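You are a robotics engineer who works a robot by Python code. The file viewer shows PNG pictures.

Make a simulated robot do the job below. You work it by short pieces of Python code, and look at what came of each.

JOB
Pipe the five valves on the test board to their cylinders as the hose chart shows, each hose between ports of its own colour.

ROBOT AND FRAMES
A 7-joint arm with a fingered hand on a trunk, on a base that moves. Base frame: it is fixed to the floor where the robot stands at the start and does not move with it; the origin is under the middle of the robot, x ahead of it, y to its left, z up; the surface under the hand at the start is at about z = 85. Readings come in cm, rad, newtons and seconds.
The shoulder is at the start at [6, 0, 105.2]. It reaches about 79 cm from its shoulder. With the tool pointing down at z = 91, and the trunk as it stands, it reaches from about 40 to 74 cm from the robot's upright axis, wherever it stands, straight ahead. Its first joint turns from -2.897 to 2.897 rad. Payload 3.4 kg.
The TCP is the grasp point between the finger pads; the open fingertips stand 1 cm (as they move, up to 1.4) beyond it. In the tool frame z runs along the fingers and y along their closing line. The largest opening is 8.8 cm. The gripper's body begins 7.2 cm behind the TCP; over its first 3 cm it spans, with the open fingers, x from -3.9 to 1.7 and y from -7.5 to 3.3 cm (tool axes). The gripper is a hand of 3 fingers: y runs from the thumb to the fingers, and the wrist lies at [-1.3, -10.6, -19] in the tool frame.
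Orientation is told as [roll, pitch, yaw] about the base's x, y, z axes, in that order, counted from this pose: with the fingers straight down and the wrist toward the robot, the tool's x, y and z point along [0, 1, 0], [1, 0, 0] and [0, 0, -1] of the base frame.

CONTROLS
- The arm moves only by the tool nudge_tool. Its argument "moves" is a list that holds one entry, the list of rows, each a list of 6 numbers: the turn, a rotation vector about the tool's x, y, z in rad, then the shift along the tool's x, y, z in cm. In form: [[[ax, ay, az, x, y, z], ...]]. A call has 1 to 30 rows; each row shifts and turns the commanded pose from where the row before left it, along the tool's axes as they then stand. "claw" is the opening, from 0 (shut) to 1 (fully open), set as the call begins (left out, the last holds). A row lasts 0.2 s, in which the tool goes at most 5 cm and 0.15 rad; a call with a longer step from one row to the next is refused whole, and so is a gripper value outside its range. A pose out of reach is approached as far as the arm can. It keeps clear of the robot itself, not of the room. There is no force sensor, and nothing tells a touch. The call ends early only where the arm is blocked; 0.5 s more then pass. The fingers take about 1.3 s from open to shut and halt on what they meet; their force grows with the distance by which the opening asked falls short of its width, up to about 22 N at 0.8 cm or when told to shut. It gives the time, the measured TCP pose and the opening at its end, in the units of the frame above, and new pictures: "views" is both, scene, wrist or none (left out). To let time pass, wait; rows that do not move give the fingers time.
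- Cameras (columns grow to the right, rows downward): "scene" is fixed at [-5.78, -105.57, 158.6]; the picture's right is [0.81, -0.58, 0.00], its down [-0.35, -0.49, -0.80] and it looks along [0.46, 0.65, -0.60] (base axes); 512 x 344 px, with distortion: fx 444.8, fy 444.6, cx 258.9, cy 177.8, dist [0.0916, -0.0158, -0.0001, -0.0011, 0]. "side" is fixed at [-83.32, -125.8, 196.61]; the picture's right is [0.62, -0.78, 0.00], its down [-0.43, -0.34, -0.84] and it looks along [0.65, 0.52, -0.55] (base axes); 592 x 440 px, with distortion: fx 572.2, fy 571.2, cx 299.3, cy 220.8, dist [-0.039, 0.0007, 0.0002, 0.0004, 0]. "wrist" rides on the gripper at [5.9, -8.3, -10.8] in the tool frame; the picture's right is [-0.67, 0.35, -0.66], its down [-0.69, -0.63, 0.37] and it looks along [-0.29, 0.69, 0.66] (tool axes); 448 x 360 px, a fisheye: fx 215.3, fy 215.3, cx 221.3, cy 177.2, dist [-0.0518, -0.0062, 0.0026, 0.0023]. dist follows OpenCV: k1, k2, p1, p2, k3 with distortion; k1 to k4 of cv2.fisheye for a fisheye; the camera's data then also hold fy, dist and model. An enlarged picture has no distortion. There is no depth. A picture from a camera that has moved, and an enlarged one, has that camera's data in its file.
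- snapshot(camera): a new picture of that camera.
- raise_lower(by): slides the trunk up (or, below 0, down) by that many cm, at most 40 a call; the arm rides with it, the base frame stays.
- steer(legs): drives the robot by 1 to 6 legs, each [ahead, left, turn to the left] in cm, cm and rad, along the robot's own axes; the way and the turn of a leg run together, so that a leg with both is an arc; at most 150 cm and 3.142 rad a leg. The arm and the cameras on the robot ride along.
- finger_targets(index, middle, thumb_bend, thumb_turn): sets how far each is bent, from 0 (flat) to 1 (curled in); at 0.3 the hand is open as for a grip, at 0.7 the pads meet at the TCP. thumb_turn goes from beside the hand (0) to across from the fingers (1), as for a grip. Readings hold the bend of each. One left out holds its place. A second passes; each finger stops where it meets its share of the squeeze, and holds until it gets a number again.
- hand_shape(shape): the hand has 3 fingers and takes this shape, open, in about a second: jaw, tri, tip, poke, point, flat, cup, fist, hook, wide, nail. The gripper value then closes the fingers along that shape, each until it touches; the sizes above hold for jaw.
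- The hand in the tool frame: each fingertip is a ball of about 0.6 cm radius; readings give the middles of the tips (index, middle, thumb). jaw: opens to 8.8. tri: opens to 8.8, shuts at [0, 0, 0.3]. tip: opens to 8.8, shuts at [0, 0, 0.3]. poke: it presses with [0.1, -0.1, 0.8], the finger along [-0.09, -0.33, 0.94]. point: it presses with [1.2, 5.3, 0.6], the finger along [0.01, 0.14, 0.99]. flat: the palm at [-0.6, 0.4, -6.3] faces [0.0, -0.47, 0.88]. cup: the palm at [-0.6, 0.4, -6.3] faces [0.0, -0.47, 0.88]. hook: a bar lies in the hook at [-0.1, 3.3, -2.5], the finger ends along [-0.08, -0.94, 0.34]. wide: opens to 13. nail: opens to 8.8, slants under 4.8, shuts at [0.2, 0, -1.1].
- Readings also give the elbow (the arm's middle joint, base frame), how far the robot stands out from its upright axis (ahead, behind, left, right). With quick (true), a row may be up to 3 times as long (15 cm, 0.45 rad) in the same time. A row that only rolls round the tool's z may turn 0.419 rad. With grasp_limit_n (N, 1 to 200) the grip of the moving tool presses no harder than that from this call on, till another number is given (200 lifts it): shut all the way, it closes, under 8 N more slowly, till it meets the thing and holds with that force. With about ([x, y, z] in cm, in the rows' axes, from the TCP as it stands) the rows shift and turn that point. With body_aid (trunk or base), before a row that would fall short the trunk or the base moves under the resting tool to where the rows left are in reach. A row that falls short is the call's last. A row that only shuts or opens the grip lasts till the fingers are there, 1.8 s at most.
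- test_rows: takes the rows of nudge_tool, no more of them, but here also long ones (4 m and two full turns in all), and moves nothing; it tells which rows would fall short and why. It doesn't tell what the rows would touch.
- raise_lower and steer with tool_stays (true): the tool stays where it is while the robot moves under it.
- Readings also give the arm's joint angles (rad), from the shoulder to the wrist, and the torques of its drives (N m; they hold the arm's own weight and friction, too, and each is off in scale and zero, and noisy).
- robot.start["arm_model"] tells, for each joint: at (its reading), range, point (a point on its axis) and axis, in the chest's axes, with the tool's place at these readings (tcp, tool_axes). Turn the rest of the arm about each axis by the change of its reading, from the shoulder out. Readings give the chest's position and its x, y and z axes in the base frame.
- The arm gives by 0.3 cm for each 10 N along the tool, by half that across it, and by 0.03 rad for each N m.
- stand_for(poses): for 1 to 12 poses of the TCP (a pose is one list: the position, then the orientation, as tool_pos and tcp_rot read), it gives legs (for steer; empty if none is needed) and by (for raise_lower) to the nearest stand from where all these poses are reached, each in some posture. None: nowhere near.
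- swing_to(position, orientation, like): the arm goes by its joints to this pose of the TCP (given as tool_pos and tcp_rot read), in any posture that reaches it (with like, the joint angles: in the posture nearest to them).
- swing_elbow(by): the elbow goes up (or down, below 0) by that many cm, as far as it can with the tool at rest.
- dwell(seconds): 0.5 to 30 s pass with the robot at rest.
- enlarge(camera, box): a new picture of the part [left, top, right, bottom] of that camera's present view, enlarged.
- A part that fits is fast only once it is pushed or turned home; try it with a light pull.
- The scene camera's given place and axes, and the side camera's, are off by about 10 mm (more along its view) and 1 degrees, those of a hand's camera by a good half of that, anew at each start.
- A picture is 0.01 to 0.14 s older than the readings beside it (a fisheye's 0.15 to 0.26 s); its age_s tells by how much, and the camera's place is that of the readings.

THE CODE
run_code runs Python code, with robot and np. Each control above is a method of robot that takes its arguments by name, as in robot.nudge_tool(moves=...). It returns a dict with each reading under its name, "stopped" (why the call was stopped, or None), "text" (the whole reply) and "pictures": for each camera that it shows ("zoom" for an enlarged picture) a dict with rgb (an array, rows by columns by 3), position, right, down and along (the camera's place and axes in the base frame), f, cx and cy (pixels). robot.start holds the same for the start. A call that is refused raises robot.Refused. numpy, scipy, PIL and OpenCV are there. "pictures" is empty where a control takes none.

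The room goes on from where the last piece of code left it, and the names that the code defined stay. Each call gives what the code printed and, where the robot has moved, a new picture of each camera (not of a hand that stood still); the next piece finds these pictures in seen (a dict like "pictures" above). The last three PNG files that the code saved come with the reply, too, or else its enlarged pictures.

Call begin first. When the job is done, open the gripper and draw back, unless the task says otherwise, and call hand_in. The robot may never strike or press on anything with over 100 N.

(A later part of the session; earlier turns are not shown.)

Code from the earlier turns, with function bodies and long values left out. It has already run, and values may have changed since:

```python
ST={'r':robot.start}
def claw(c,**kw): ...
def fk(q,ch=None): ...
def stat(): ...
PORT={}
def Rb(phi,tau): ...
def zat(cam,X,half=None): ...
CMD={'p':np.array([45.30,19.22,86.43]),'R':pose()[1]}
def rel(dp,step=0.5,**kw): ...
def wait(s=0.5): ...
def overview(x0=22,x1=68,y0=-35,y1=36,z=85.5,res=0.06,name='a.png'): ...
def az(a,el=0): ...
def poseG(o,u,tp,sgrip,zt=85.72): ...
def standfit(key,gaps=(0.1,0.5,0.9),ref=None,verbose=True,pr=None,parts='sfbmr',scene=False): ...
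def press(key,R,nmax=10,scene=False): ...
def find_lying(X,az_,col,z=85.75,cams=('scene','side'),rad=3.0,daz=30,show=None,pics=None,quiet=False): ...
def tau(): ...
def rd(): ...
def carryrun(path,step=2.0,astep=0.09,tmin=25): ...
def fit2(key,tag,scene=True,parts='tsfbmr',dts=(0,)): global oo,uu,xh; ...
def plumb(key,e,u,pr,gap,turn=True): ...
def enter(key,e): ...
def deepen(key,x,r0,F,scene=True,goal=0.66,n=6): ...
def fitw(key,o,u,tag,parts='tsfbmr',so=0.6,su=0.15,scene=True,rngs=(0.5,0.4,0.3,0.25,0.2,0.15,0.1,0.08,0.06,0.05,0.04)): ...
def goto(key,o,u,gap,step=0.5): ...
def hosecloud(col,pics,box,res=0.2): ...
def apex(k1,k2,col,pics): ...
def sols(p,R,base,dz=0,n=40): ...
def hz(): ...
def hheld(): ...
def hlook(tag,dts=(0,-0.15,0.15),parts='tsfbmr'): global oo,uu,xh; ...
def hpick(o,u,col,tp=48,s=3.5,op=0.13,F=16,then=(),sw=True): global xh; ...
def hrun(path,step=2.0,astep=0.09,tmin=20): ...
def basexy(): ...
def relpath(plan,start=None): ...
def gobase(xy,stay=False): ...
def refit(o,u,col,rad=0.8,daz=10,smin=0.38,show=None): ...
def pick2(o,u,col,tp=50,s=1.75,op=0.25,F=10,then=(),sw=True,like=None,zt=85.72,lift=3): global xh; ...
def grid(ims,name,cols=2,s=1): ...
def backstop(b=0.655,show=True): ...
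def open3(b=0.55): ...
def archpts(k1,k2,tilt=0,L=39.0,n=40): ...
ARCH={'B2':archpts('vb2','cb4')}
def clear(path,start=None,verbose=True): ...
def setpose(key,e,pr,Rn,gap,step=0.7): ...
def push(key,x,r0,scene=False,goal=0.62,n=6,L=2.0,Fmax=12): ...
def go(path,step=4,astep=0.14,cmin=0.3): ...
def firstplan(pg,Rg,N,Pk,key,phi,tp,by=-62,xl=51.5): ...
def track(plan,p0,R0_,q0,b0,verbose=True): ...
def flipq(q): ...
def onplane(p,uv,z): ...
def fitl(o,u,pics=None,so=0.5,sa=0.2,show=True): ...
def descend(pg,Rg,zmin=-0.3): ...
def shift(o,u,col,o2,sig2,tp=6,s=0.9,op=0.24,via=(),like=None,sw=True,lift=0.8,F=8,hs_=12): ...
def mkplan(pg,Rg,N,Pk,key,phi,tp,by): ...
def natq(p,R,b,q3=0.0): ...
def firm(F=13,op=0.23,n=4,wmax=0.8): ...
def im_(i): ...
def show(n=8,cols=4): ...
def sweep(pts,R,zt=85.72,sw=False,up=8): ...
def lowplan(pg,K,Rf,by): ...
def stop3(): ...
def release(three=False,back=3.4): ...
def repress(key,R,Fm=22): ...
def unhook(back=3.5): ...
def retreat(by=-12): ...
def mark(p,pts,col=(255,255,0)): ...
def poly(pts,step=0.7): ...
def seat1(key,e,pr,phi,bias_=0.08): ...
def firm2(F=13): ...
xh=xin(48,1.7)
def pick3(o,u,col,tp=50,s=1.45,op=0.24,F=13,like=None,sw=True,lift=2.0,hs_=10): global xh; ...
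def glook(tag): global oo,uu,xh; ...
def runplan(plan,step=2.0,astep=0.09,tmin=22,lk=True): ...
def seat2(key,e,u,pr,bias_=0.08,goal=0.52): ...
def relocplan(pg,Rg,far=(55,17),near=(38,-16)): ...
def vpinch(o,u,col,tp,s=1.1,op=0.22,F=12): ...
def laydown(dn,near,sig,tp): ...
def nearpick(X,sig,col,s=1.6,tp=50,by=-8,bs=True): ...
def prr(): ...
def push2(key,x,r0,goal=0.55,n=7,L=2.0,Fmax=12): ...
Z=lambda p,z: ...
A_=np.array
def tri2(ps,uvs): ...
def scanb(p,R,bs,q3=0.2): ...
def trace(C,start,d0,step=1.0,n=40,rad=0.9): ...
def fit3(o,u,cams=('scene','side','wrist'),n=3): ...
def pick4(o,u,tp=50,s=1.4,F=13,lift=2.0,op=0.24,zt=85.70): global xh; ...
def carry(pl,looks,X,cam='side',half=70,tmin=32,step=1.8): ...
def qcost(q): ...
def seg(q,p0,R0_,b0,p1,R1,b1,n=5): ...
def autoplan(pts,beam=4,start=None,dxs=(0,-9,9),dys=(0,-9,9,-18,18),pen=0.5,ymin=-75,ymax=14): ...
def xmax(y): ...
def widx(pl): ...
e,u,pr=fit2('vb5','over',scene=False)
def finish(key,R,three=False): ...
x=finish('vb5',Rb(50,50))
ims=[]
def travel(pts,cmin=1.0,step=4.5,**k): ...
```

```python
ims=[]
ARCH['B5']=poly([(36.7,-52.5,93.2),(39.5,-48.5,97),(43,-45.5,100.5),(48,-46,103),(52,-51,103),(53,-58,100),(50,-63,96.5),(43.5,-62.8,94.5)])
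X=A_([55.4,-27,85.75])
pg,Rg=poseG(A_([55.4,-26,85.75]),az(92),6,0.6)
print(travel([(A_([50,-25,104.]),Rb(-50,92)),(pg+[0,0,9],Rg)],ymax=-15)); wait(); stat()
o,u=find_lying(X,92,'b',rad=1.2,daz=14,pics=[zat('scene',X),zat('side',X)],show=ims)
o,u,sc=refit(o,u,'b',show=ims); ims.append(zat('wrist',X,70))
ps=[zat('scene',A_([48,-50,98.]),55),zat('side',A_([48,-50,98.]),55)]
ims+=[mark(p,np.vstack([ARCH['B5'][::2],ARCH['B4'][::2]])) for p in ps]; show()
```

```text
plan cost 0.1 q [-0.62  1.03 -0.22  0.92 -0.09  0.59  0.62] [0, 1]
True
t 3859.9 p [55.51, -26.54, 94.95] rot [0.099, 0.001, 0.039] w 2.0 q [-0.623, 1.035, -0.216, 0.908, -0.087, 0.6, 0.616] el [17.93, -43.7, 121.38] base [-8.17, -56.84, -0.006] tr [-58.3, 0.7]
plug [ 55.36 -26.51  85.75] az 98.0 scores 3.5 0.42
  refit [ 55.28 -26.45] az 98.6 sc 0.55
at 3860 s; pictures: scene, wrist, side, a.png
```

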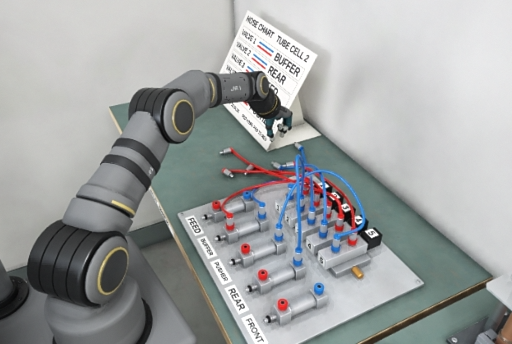

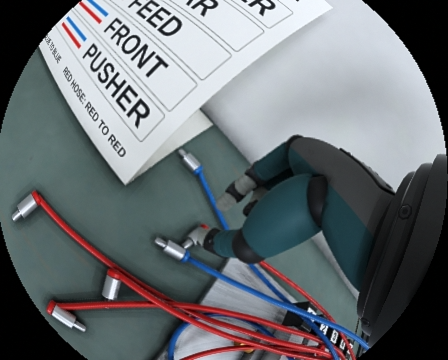

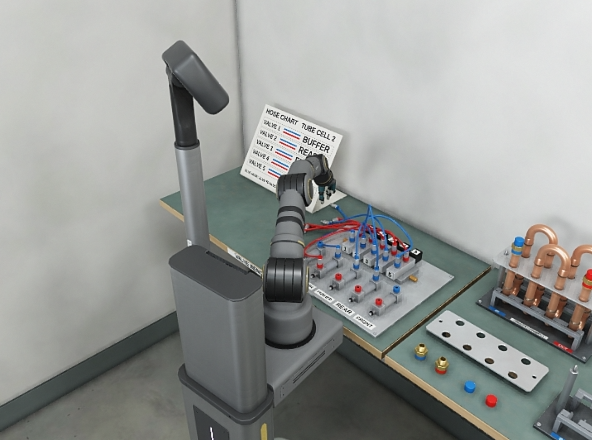

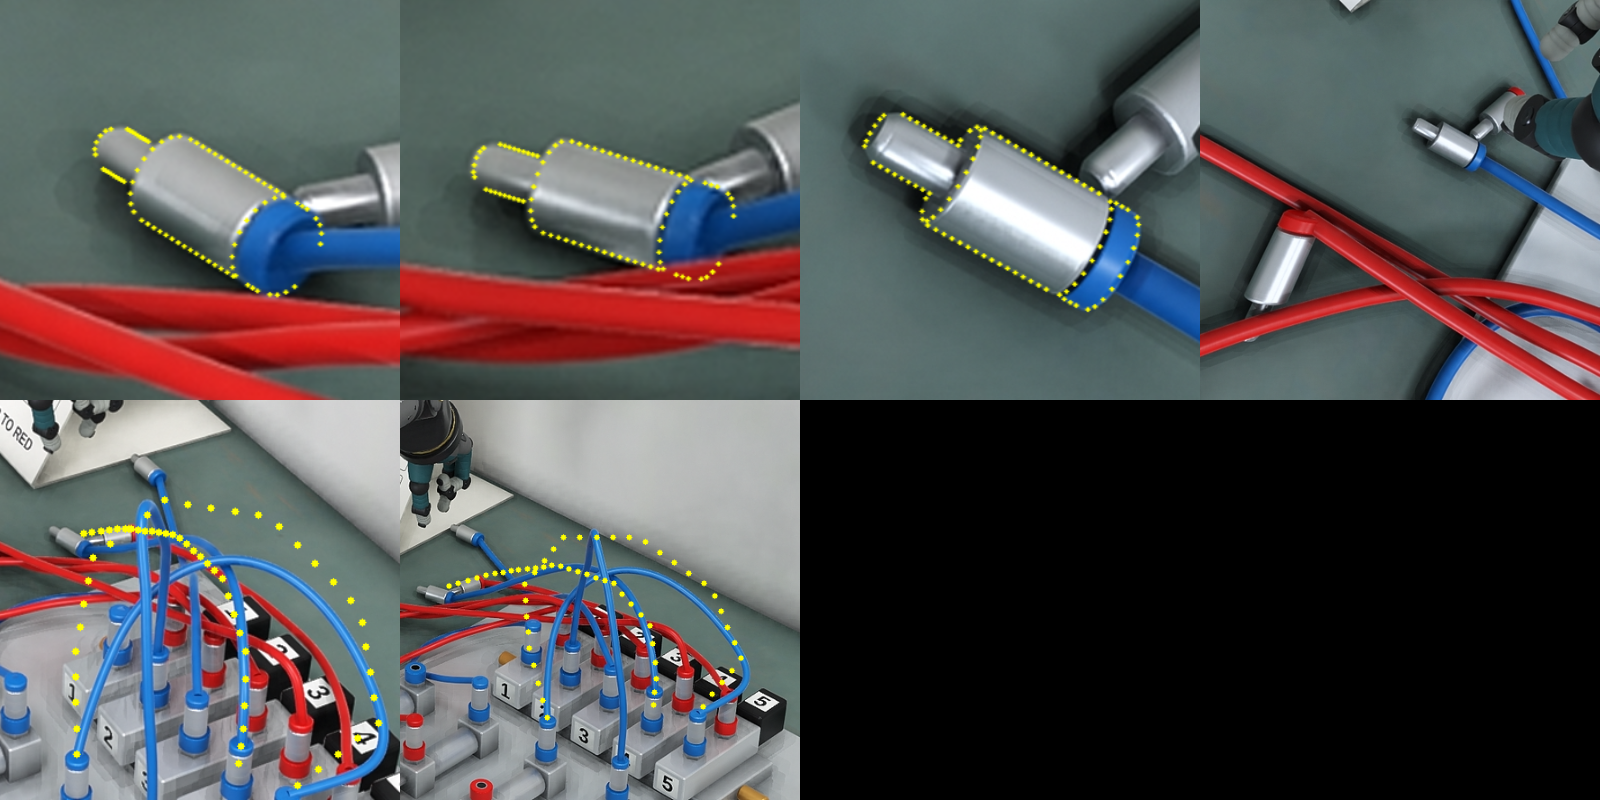

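```python
ims=[]
runplan([(None,(-7.5,-42))])
r_=shift(o,u,'b',A_([40.3,-26.9]),12,tp=6,s=0.65,op=0.22,via=[(54.8,-26.3,95,4.5),(49,-25.7,70,5),(43,-26.2,35,4.5),(40.3,-26.9,12,3)],sw=False,F=11); print(r_)
ims.append(zat('scene',A_([42,-32,90.]),50)); ims.append(zat('side',A_([42,-36,92.]),50)); stat(); show()
```

```text
base [-7.47, -41.88, -0.003] None
  refit [ 55.26 -26.42] az 98.5 sc 0.66
  touch [(-0.02, 0.9), (-0.1, 2.5)] tips [85.57 85.63]
  w 0.78
  refit [ 40.14 -26.56] az 13.8 sc 0.61
(array([ 40.14, -26.56,  85.75]), array([0.97, 0.24, 0.  ]))
t 3885.5 p [39.58, -27.06, 94.14] rot [0.105, 0.004, -1.359] w 2.47 q [-1.415, 0.99, -1.129, 1.677, 0.253, 1.023, 1.747] el [5.21, -20.48, 123.83] base [-7.48, -41.9, -0.003] tr [-58.3, 0.7]
at 3885 s; pictures: scene, wrist, side, a.png
```

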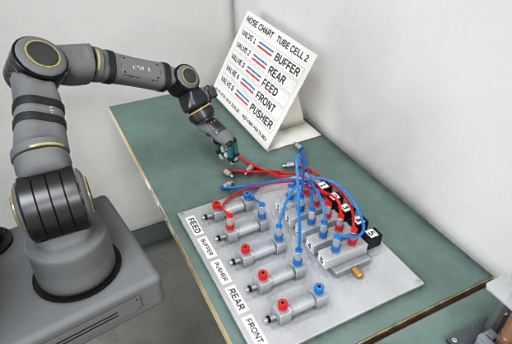

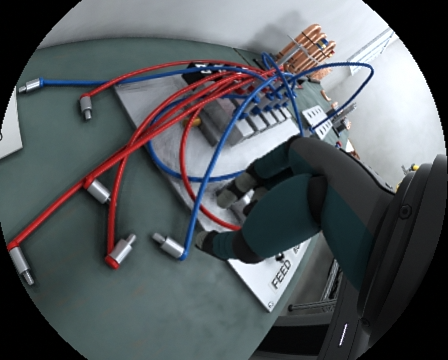

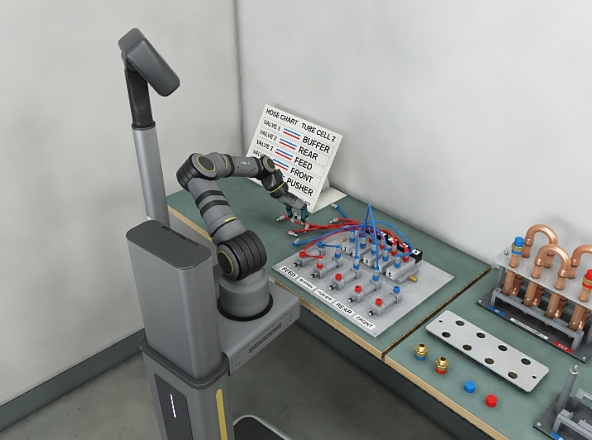

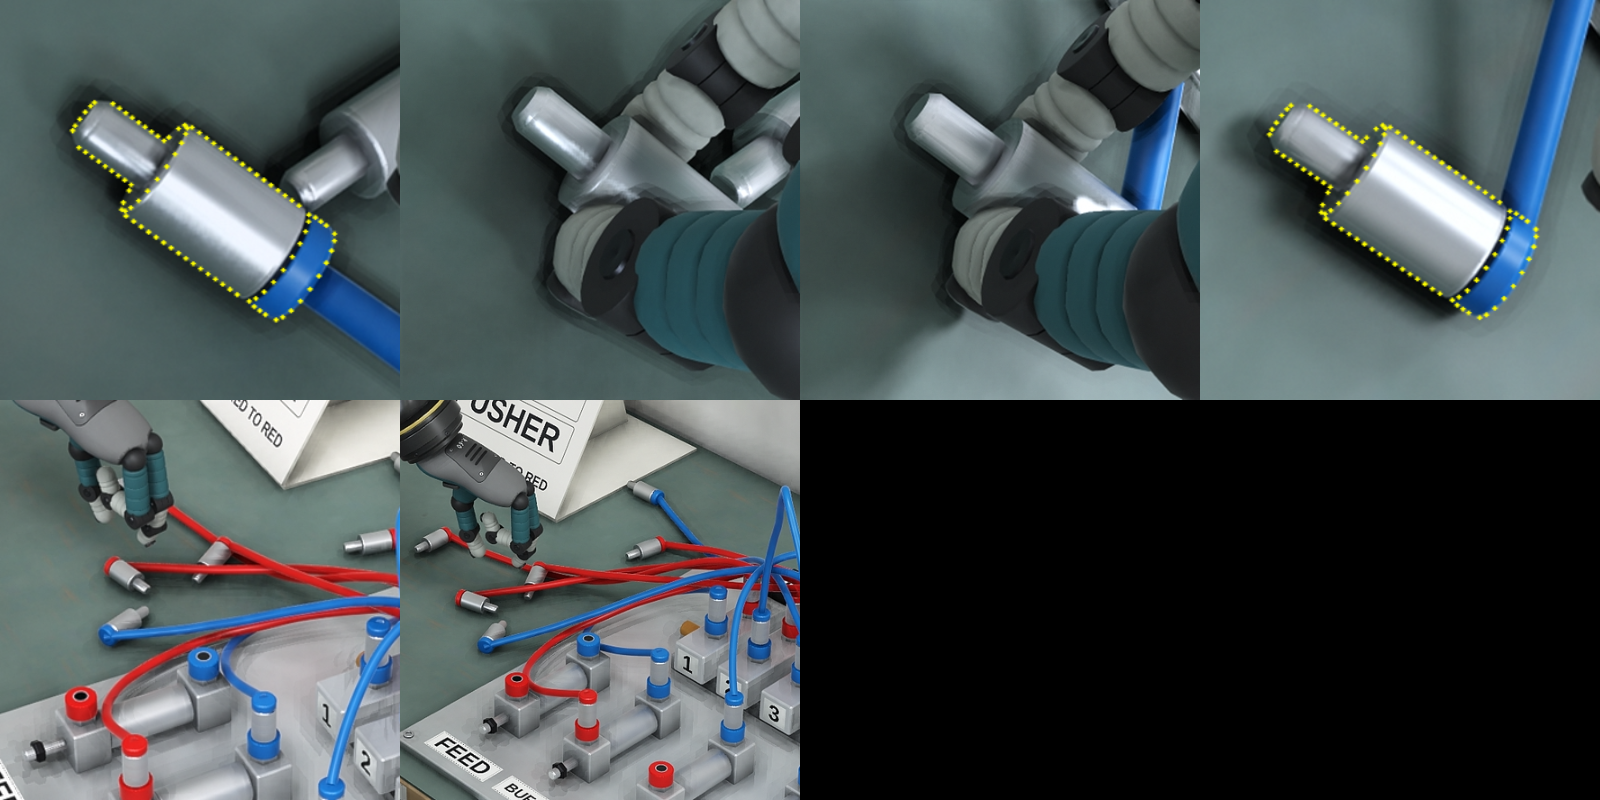

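```python
ims=[]
o,u=r_; ring=o-2.6*u+[0,0.5,0]
r_=shift(o,u,'b',(ring+2.6*az(30))[:2],30,tp=6,s=0.65,op=0.22,sw=False,F=9,lift=0.4); print(r_)
o,u=r_
pg,Rg=poseG(o,u,48,1.3,85.70)
ARCH['B5']=poly([(36.7,-52.5,93.2),(39.5,-50,97),(44,-47.8,100),(48,-49,101),(52,-53,100),(53,-58,98),(50,-63,95.5),(43.5,-62.8,94.5)])
ARCH.pop('B4')
p1=[(pg+[0,0,9],Rg),(pg,Rg)]
p2=[(pg+[0,0,3],Rg),(A_([41,-30,97.]),Rb(-130,115)),(A_([43,-37,108.]),Rb(-90,85)),(A_([45,-47,118.]),Rb(-45,60)),(A_([47,-60,118.]),Rb(-10,50)),(A_([43,-70,112.]),Rb(10,49)),(A_([36,-70,103.]),Rb(10,48)),(PORT['cb5']+[0,0,5.5],Rb(10,48)),(PORT['cb5']+[0,0,2],Rb(10,46))]
clear(p1+p2); pl=autoplan(p1+p2,ymax=-10); show()
```

```text
refit [ 40.15 -26.45] az 13.9 sc 0.59
  touch [(-0.02, -0.7), (-0.1, 2.8)] tips [85.62 85.71]
  w 0.76
  refit [ 40.01 -25.42] az 29.9 sc 0.62
(array([ 40.01, -25.42,  85.75]), array([0.87, 0.5 , 0.  ]))
clear [(0, 6.5, 'idx', 'V1'), (1, 0.0, 'knk', 'V1'), (2, 0.0, 'knk', 'V1'), (3, 1.5, 'idx', 'V1'), (4, 7.1, 'tips', 'V1'), (5, 9.1, 'tips', 'B2'), (6, 8.3, 'tips', 'B2'), (7, 8.8, 'idx', 'B2'), (8, 5.3, 'idx', 'B2'), (9, 3.8, 'idx', 'B2'), (10, 3.8, 'idx', 'B2')]
plan cost 6.4 q [ 0.24  1.16  0.3   0.92  0.85  0.84 -2.7 ] [(-8.6, -59.9), 1, (-17.6, -59.9), 3, 4, 5, 6, 7, 8, 9, (-26.6, -75.0), 11, (-35.6, -75.0), 13, 14]
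at 3901 s; pictures: scene, wrist, side, a.png
```

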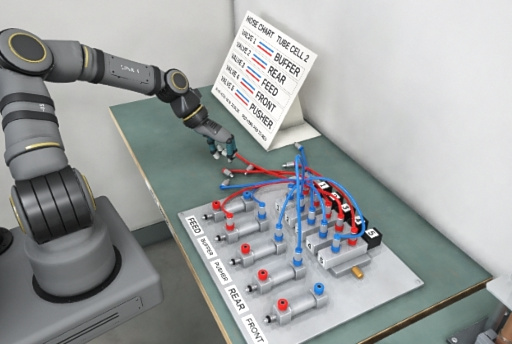

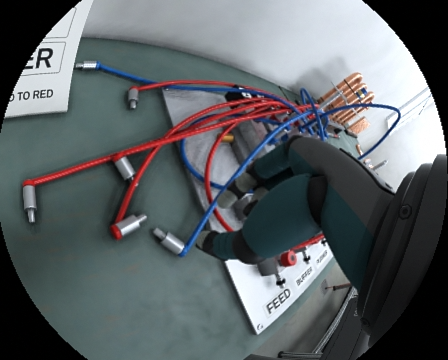

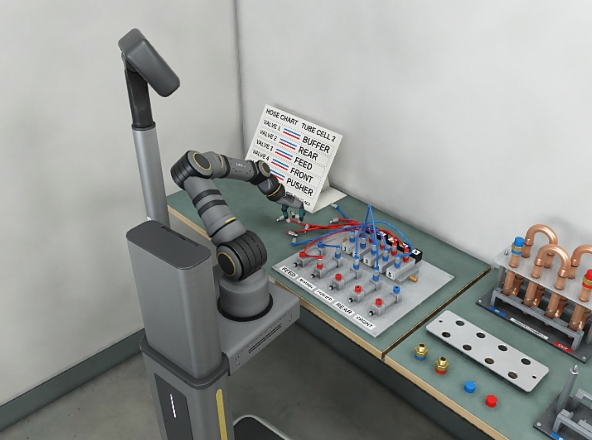

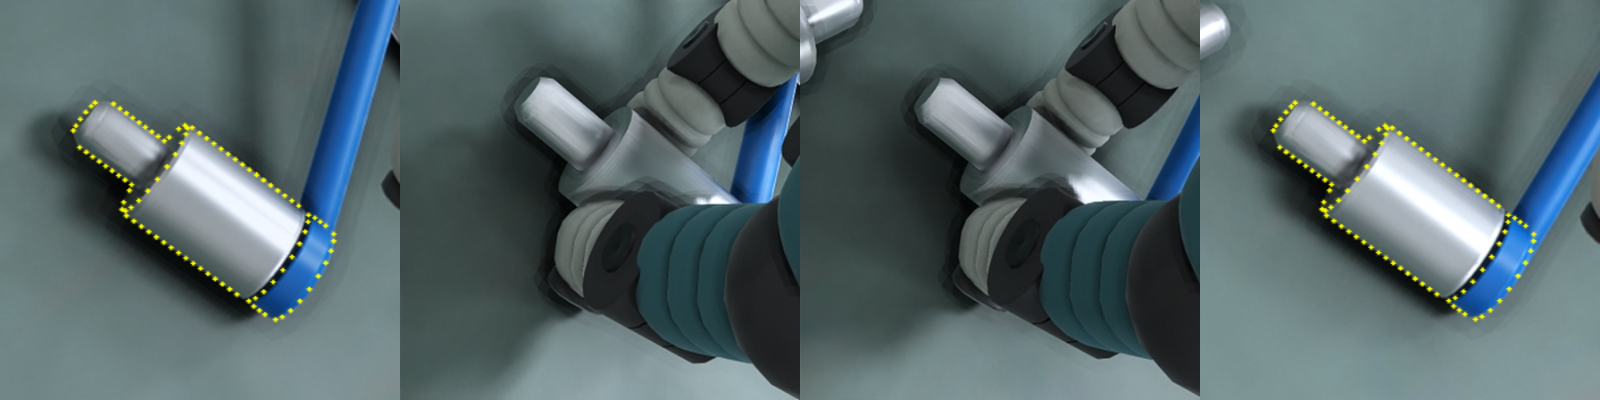

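```python
ims=[]
w,m,q=track(pl[:4],CMD['p'],CMD['R'],np.array(ST['r']['joint angles']),basexy())
print([np.round(a,1) for a in fk(q)[2:]][0][:5] if np.ndim(fk(q)[2])>1 else fk(q)[2:])
print(runplan(pl[:3],step=3,astep=0.14,lk=False)); stat()
print(pick3(o,u,'b',tp=48,s=1.3,op=0.23,sw=False,lift=2)); 
if xh is not None: print(glook('re'))
stat(); show()
```

```text
0 e 0.000 [-1.33  1.22 -1.    0.98  0.27  1.31  1.79]
1 e 0.000 [-1.89  1.31 -1.25  1.73  0.33  0.5   2.33]
2 e 0.000 [-1.56  1.35 -1.21  1.41  0.32  0.51  2.25]
3 e 0.000 [-1.51  1.58 -1.16  1.31  0.37  0.46  2.4 ]
[[ -1.5 -41.9  95.6]
 [ -1.5 -41.9 110.9]
 [ -1.  -34.1 110.9]
 [  3.2 -16.1 109.3]
 [ 11.5 -10.8 105.8]]
base [-8.94, -59.79, -0.003] None
base [-17.42, -59.87, -0.004] None
True
t 3909.6 p [38.74, -26.14, 94.84] rot [0.835, 0.001, -1.05] w 2.46 q [-1.557, 1.342, -1.196, 1.41, 0.297, 0.513, 2.271] el [-7.59, -34.5, 115.88] base [-17.42, -59.87, -0.004] tr [-58.2, 0.8]
  refit [ 39.92 -25.56] az 29.9 sc 0.62
  touch [(-0.02, 2.0), (-0.1, 4.1)] tips [85.65 85.73]
  light 0.87 firm 0.98 [[0.0, 1.19, 0.37], [-0.08, -1.12, 0.24]]
lift h,s [-0.39  1.45] tau,psi [44. 10.] sc 0.51 w 0.97 axis [0.94 0.33 0.06]
True
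re h,s [-0.4   1.45] tau,psi [44. 10.] sc 0.51 w 0.97
0.5136022287536112
t 3924.5 p [38.53, -26.23, 87.92] rot [0.837, 0.0, -1.049] w 0.97 q [-1.538, 1.513, -1.157, 1.358, 0.34, 0.464, 2.381] el [-7.34, -33.91, 111.27] base [-17.4, -59.87, -0.004] tr [-58.2, 0.8]
at 3924 s; pictures: scene, wrist, side, a.png
```

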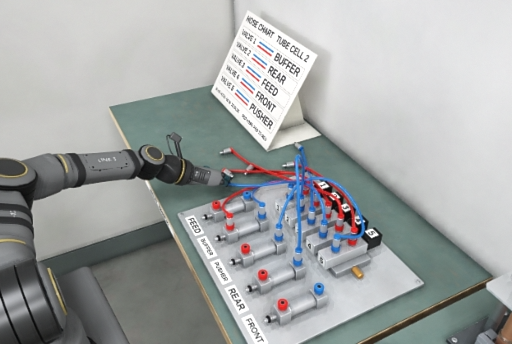

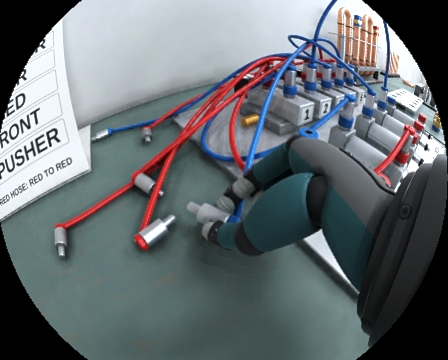

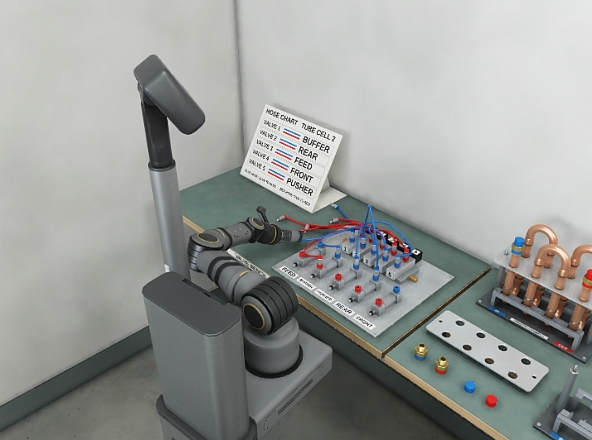

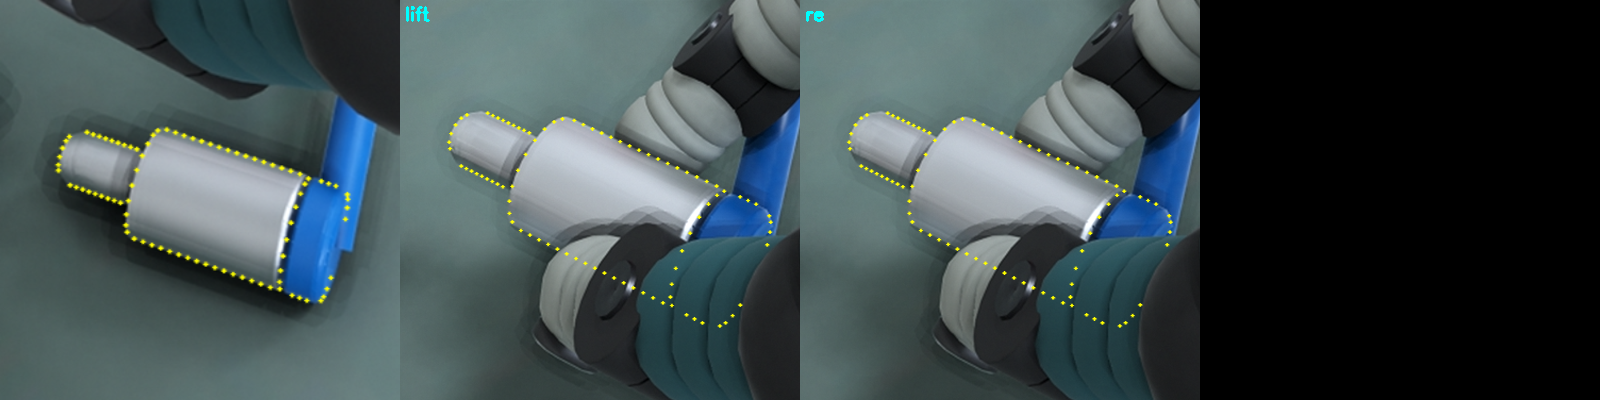

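```python
ims=[]
rel([0,0,-0.8]); claw(0.0,grasp_limit_n=16); wait(1.0); print(ST['r']['width'],ST['r']['fingertips'],ST['r']['bend']); glook('sq'); show()
```

```text
0.78 [[0.08, 1.22, 0.47], [-0.7, -0.14, -4.88], [-0.11, -1.05, 0.3]] [0.63, 1.0, 0.67, 1.0]
sq h,s [-0.34  1.47] tau,psi [44.  9.] sc 0.50 w 0.78
at 3927 s; pictures: scene, wrist, side, a.png
```

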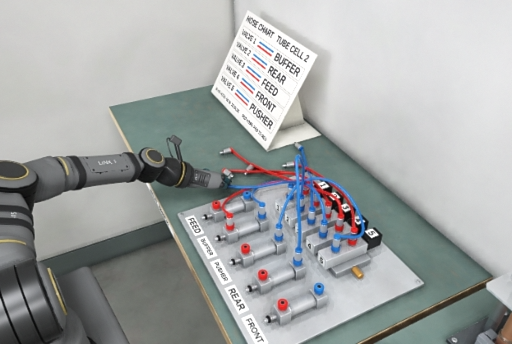

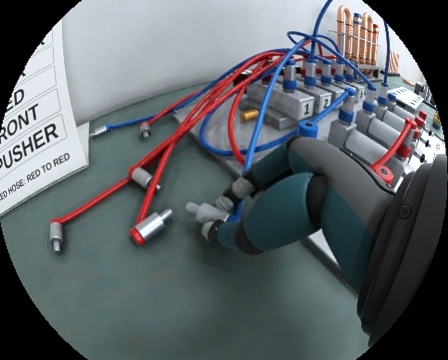

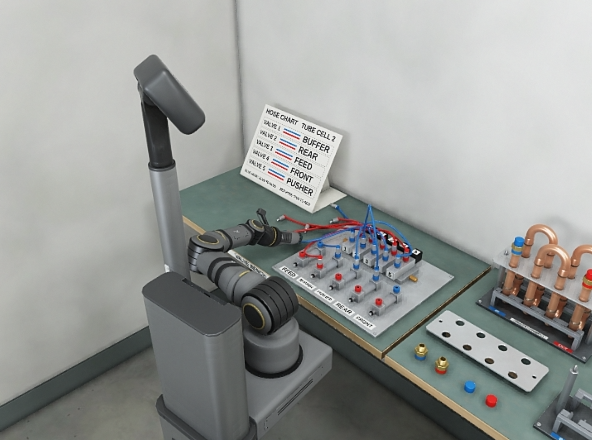

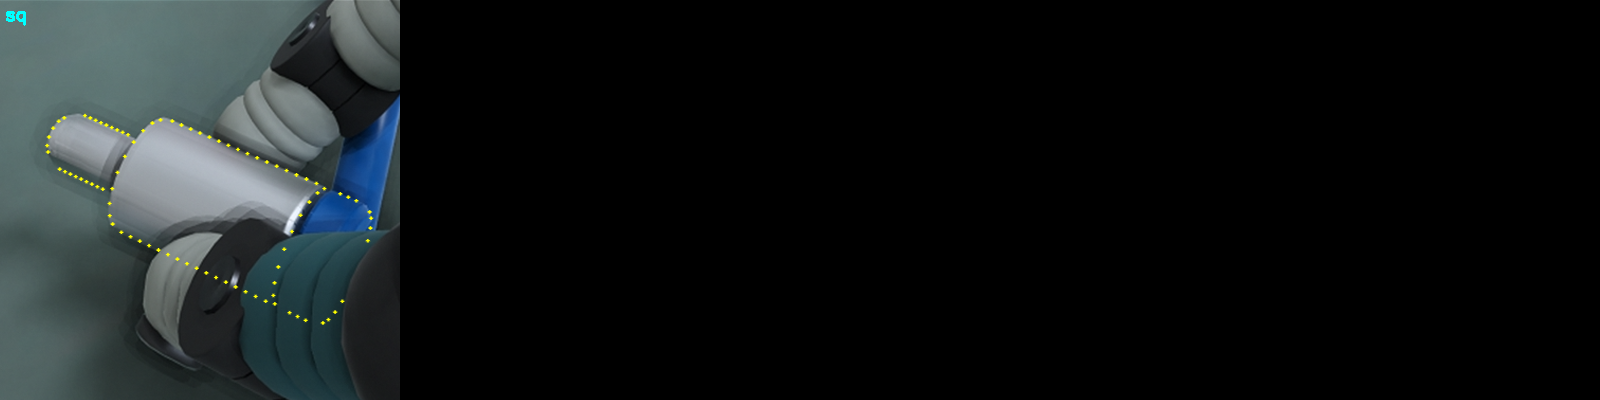

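```python
ims=[]
p2=[(CMD['p']+[0,-0.5,3],CMD['R']),(A_([41,-30,97.]),Rb(-130,115)),(A_([43,-37,108.]),Rb(-90,85)),(A_([45,-47,118.]),Rb(-45,60)),(A_([47,-60,118.]),Rb(-10,48)),(A_([43,-70,112.]),Rb(10,46)),(A_([36,-70,103.]),Rb(10,45)),(PORT['cb5']+[0,0,5.5],Rb(10,45)),(PORT['cb5']+[0,0,2],Rb(10,43))]
pl=autoplan(p2,ymax=-10); W=widx(pl)
print(carry(pl[:W[4]+1],W[1:5],(44,-48,104))); stat(); show()
```

```text
plan cost 5.4 q [ 0.27  1.13  0.32  1.01  0.92  0.79 -2.83] [0, 1, 2, 3, 4, 5, (-26.4, -75.0), 7, (-35.4, -75.0), 9, 10]
w1 h,s [-0.28  1.48] tau,psi [46.  8.] sc 0.50 w 0.77
w2 h,s [-0.23  1.46] tau,psi [46.  7.] sc 0.50 w 0.77
w3 h,s [-0.35  1.52] tau,psi [46.  6.] sc 0.51 w 0.77
w4 h,s [-0.34  1.54] tau,psi [46.  4.] sc 0.49 w 0.75
True
t 3937.9 p [47.07, -60.01, 117.98] rot [-0.731, -0.003, 1.405] w 0.75 q [0.291, 0.466, 0.169, 1.208, 0.754, 0.922, -2.128] el [3.04, -63.88, 132.66] base [-17.4, -59.87, -0.004] tr [-58.2, 0.8]
at 3938 s; pictures: scene, wrist, side, a.png
```

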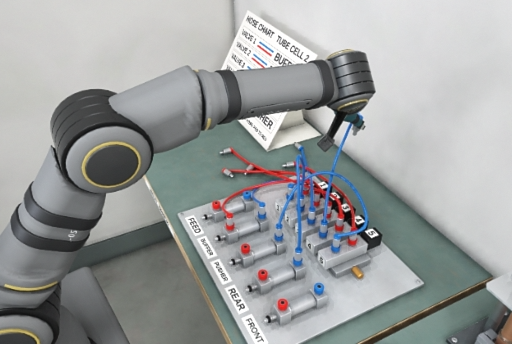

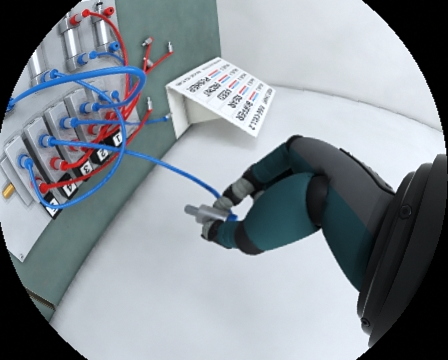

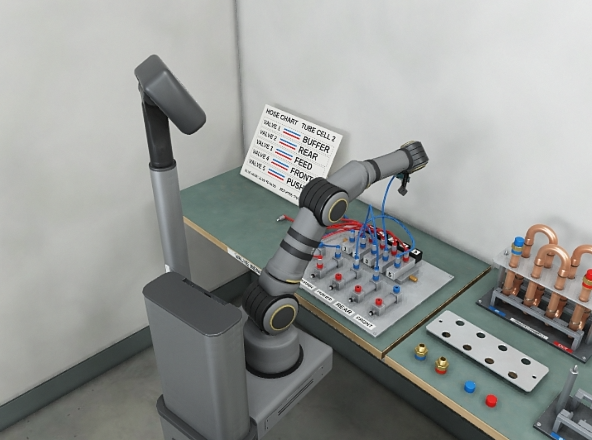

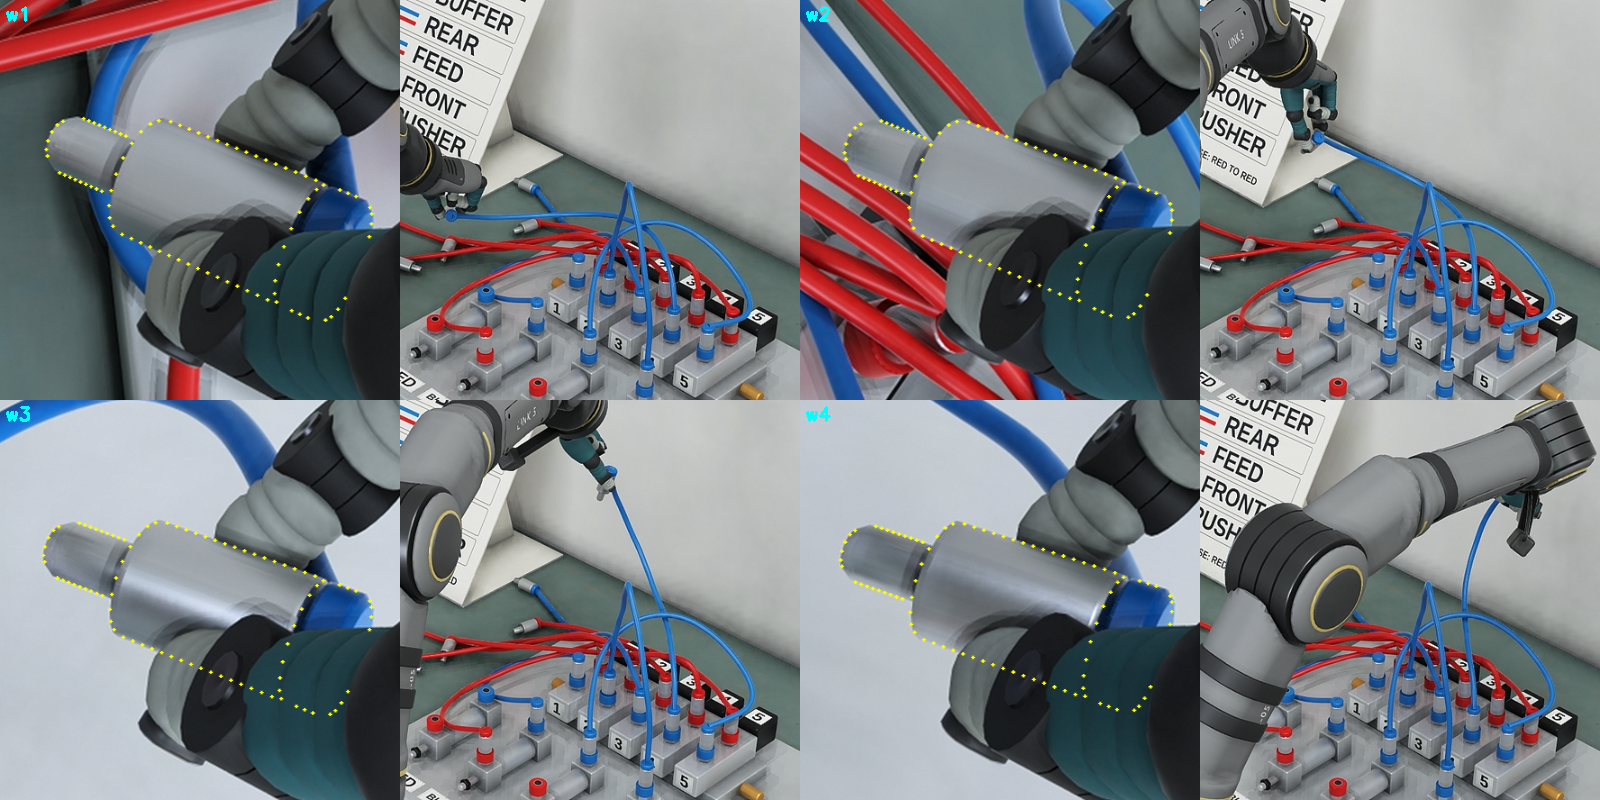

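```python
ims=[]
rest=[(None,(-24,-73)),(A_([46,-66,115.]),Rb(0,47)),(A_([43,-70,111.]),Rb(8,46)),(A_([39.5,-70.5,107.]),Rb(10,46))]
print(carry(rest,(1,2,3),(44,-58,102),cam='scene',half=75,step=1.3)); stat(); show()
```

```text
base [-23.82, -73.04, -0.007] None
w1 h,s [-0.44  1.58] tau,psi [45.  2.] sc 0.52 w 0.75
w2 h,s [-0.3   1.54] tau,psi [46.  3.] sc 0.53 w 0.75
w3 h,s [-0.23  1.52] tau,psi [47.  3.] sc 0.48 w 0.75
True
t 3947.4 p [39.48, -70.45, 107.27] rot [-0.768, 0.004, 1.746] w 0.75 q [0.457, 0.661, 0.391, 1.316, 0.808, 0.956, -2.615] el [-1.17, -80.19, 129.16] base [-23.81, -73.02, -0.007] tr [-58.2, 0.8]
at 3947 s; pictures: scene, wrist, side, a.png
```

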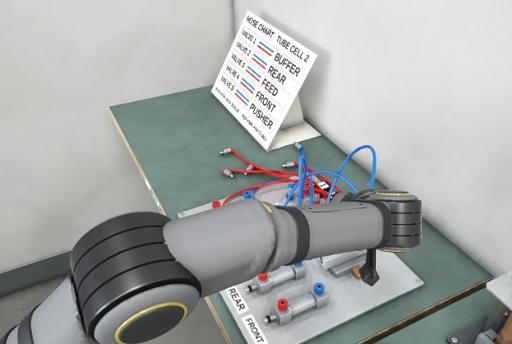

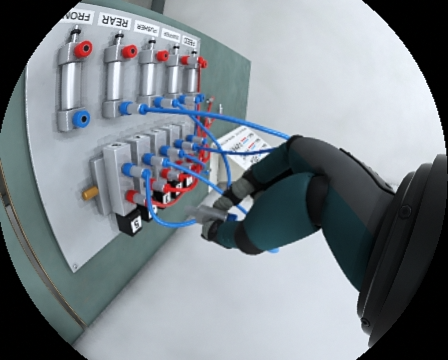

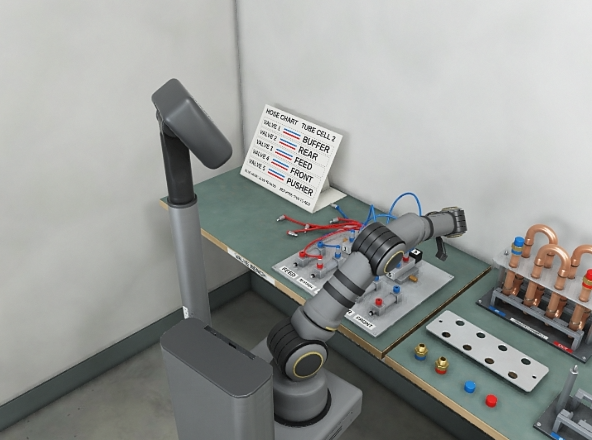

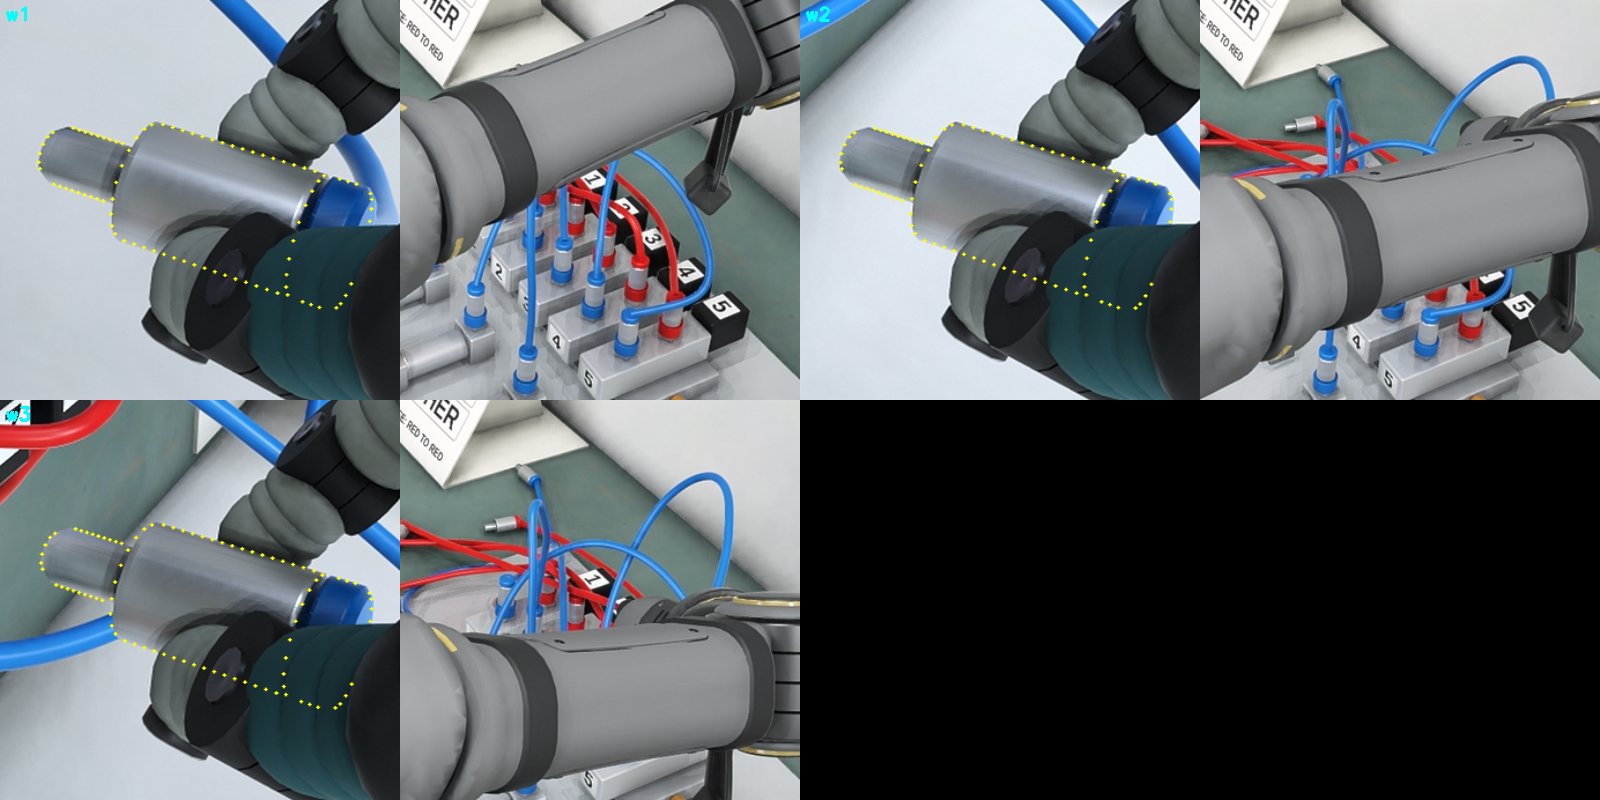

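```python
ims=[]
rest=[(A_([36.5,-69.5,102.]),Rb(8,46)),(None,(-32,-75)),(PORT['cb5']+[-0.2,0,5.5],Rb(8,46))]
print(carry(rest,(0,2),(42,-60,102),cam='side',half=60,step=1.3))
e,u,pr=fit2('cb5','over',scene=False); stat(); show()
```

```text
w0 h,s [-0.2   1.51] tau,psi [48.  3.] sc 0.48 w 0.75
base [-32.27, -75.36, -0.013] None
w2 h,s [-0.35  1.54] tau,psi [47.  0.] sc 0.47 w 0.69
True
  over h,s [-0.35  1.54] tau 47 sc 0.47 0.00 wrist tip [0.53 0.28 2.87] both [0.53 0.28 2.87] axis [ 0.02  0.01 -1.  ] n 3
t 3953.9 p [34.39, -68.02, 96.0] rot [-0.764, -0.004, 1.71] w 0.69 q [0.365, 0.935, 0.436, 1.258, 0.822, 0.714, -2.724] el [-4.16, -82.38, 123.88] base [-32.26, -75.36, -0.013] tr [-58.2, 0.8]
at 3954 s; pictures: scene, wrist, side, a.png
```

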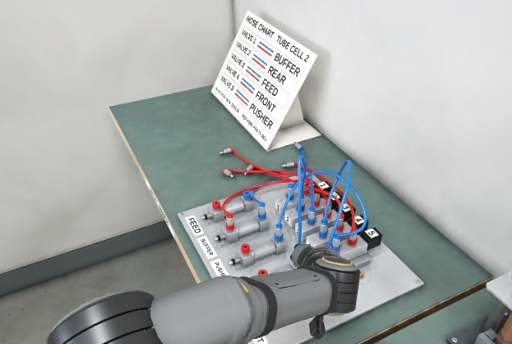

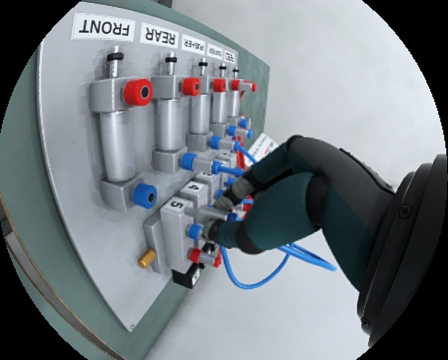

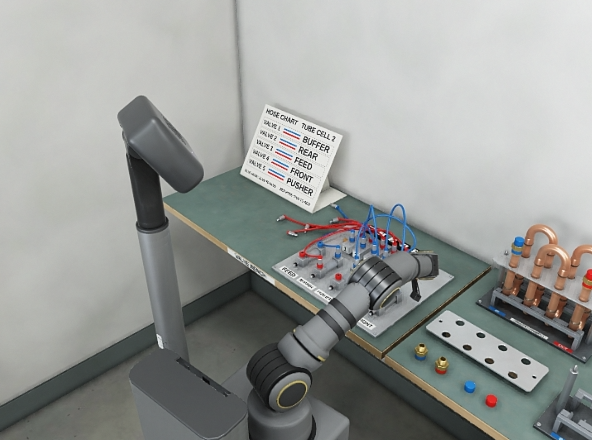

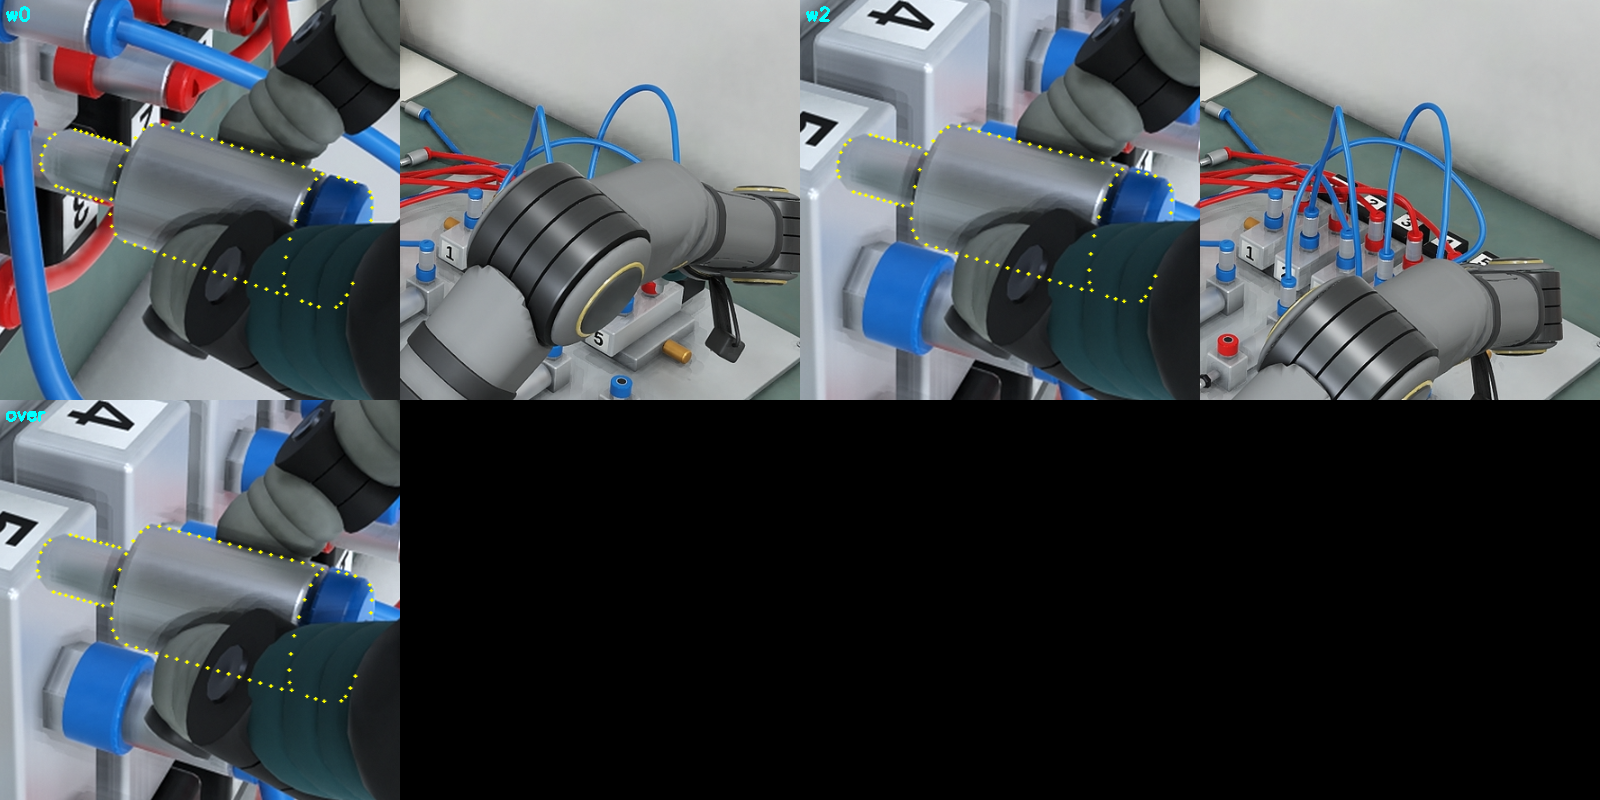

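```python
ims=[]
x=seat1('cb5',e,pr,8); print(x); stat(); show()
```

```text
b h,s [-0.39  1.57] tau 47 sc 0.45 0.00 wrist tip [-0.06 -0.02  0.78] both [-0.06 -0.02  0.78] axis [-0.01  0.   -1.  ] n 4
  enter [(-0.05, -0.5), (-0.2, 2.5), (-0.35, 5.5)]
  cb5 gap 1.05 lean(deg) x 6.1 y 1.8 off [-0.08  0.1 ] score 0.36 n 3
  re h,s [-0.31  1.45] tau 37 sc 0.37 0.00 wrist tip [-0.46 -0.38  0.21] both [-0.46 -0.38  0.21] axis [-0.17 -0.05 -0.98] n 3
  enter [(-0.05, 1.8), (-0.2, 4.0)]
  cb5 gap 1.21 lean(deg) x 8.7 y 5.0 off [-0.04  0.05] score 0.37 n 3
  re h,s [-0.31  1.55] tau 44 sc 0.40 0.00 wrist tip [0.11 0.33 0.07] both [0.11 0.33 0.07] axis [-0.07  0.03 -1.  ] n 4
  enter [(-0.05, 0.4), (-0.2, -1.0), (-0.35, 1.0), (-0.5, 3.6)]
  cb5 gap 0.93 lean(deg) x 3.2 y -3.4 off [-0.    0.01] score 0.37 n 3
  cb5 gap 0.91 lean(deg) x 2.5 y -3.9 off [-0.    0.01] score 0.34 n 3
   F [1.1 1.9 3.3] 0.74 [ 1.04 -0.88]
  cb5 gap 0.92 lean(deg) x 2.1 y -2.3 off [ 0.01 -0.  ] score 0.35 n 3
   F [1.2 1.1 5.5] 0.73 [ 1.13 -0.88]
  cb5 gap 0.88 lean(deg) x 0.6 y -1.8 off [ 0.02 -0.  ] score 0.32 n 3
   F [1.8 1.5 6.9] 0.72 [ 1.13 -0.96]
  cb5 gap 0.73 lean(deg) x 0.9 y -0.7 off [ 0.03 -0.01] score 0.34 n 3
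   F [0.5 0.9 8.3] 0.75 [ 1.13 -0.96]
  cb5 gap 0.63 lean(deg) x 6.0 y 3.8 off [0.   0.01] score 0.36 n 3
   F [ 0.9 -0.3 10.4] 0.73 [ 1.13 -0.82]
  cb5 gap 0.51 lean(deg) x 0.6 y 0.3 off [ 0.03 -0.  ] score 0.37 n 3
   F [ 1.6  0.8 11.6] 0.73 [ 1.13 -0.82]
[ 0.51  0.01  0.    0.03 -0.  ]
t 3979.8 p [34.05, -68.1, 92.27] rot [-0.747, 0.001, 1.71] w 0.73 q [0.377, 1.019, 0.454, 1.255, 0.817, 0.675, -2.779] el [-3.37, -82.59, 121.91] base [-32.26, -75.36, -0.013] tr [-58.2, 0.8]
at 3980 s; pictures: scene, wrist, side, a.png
```

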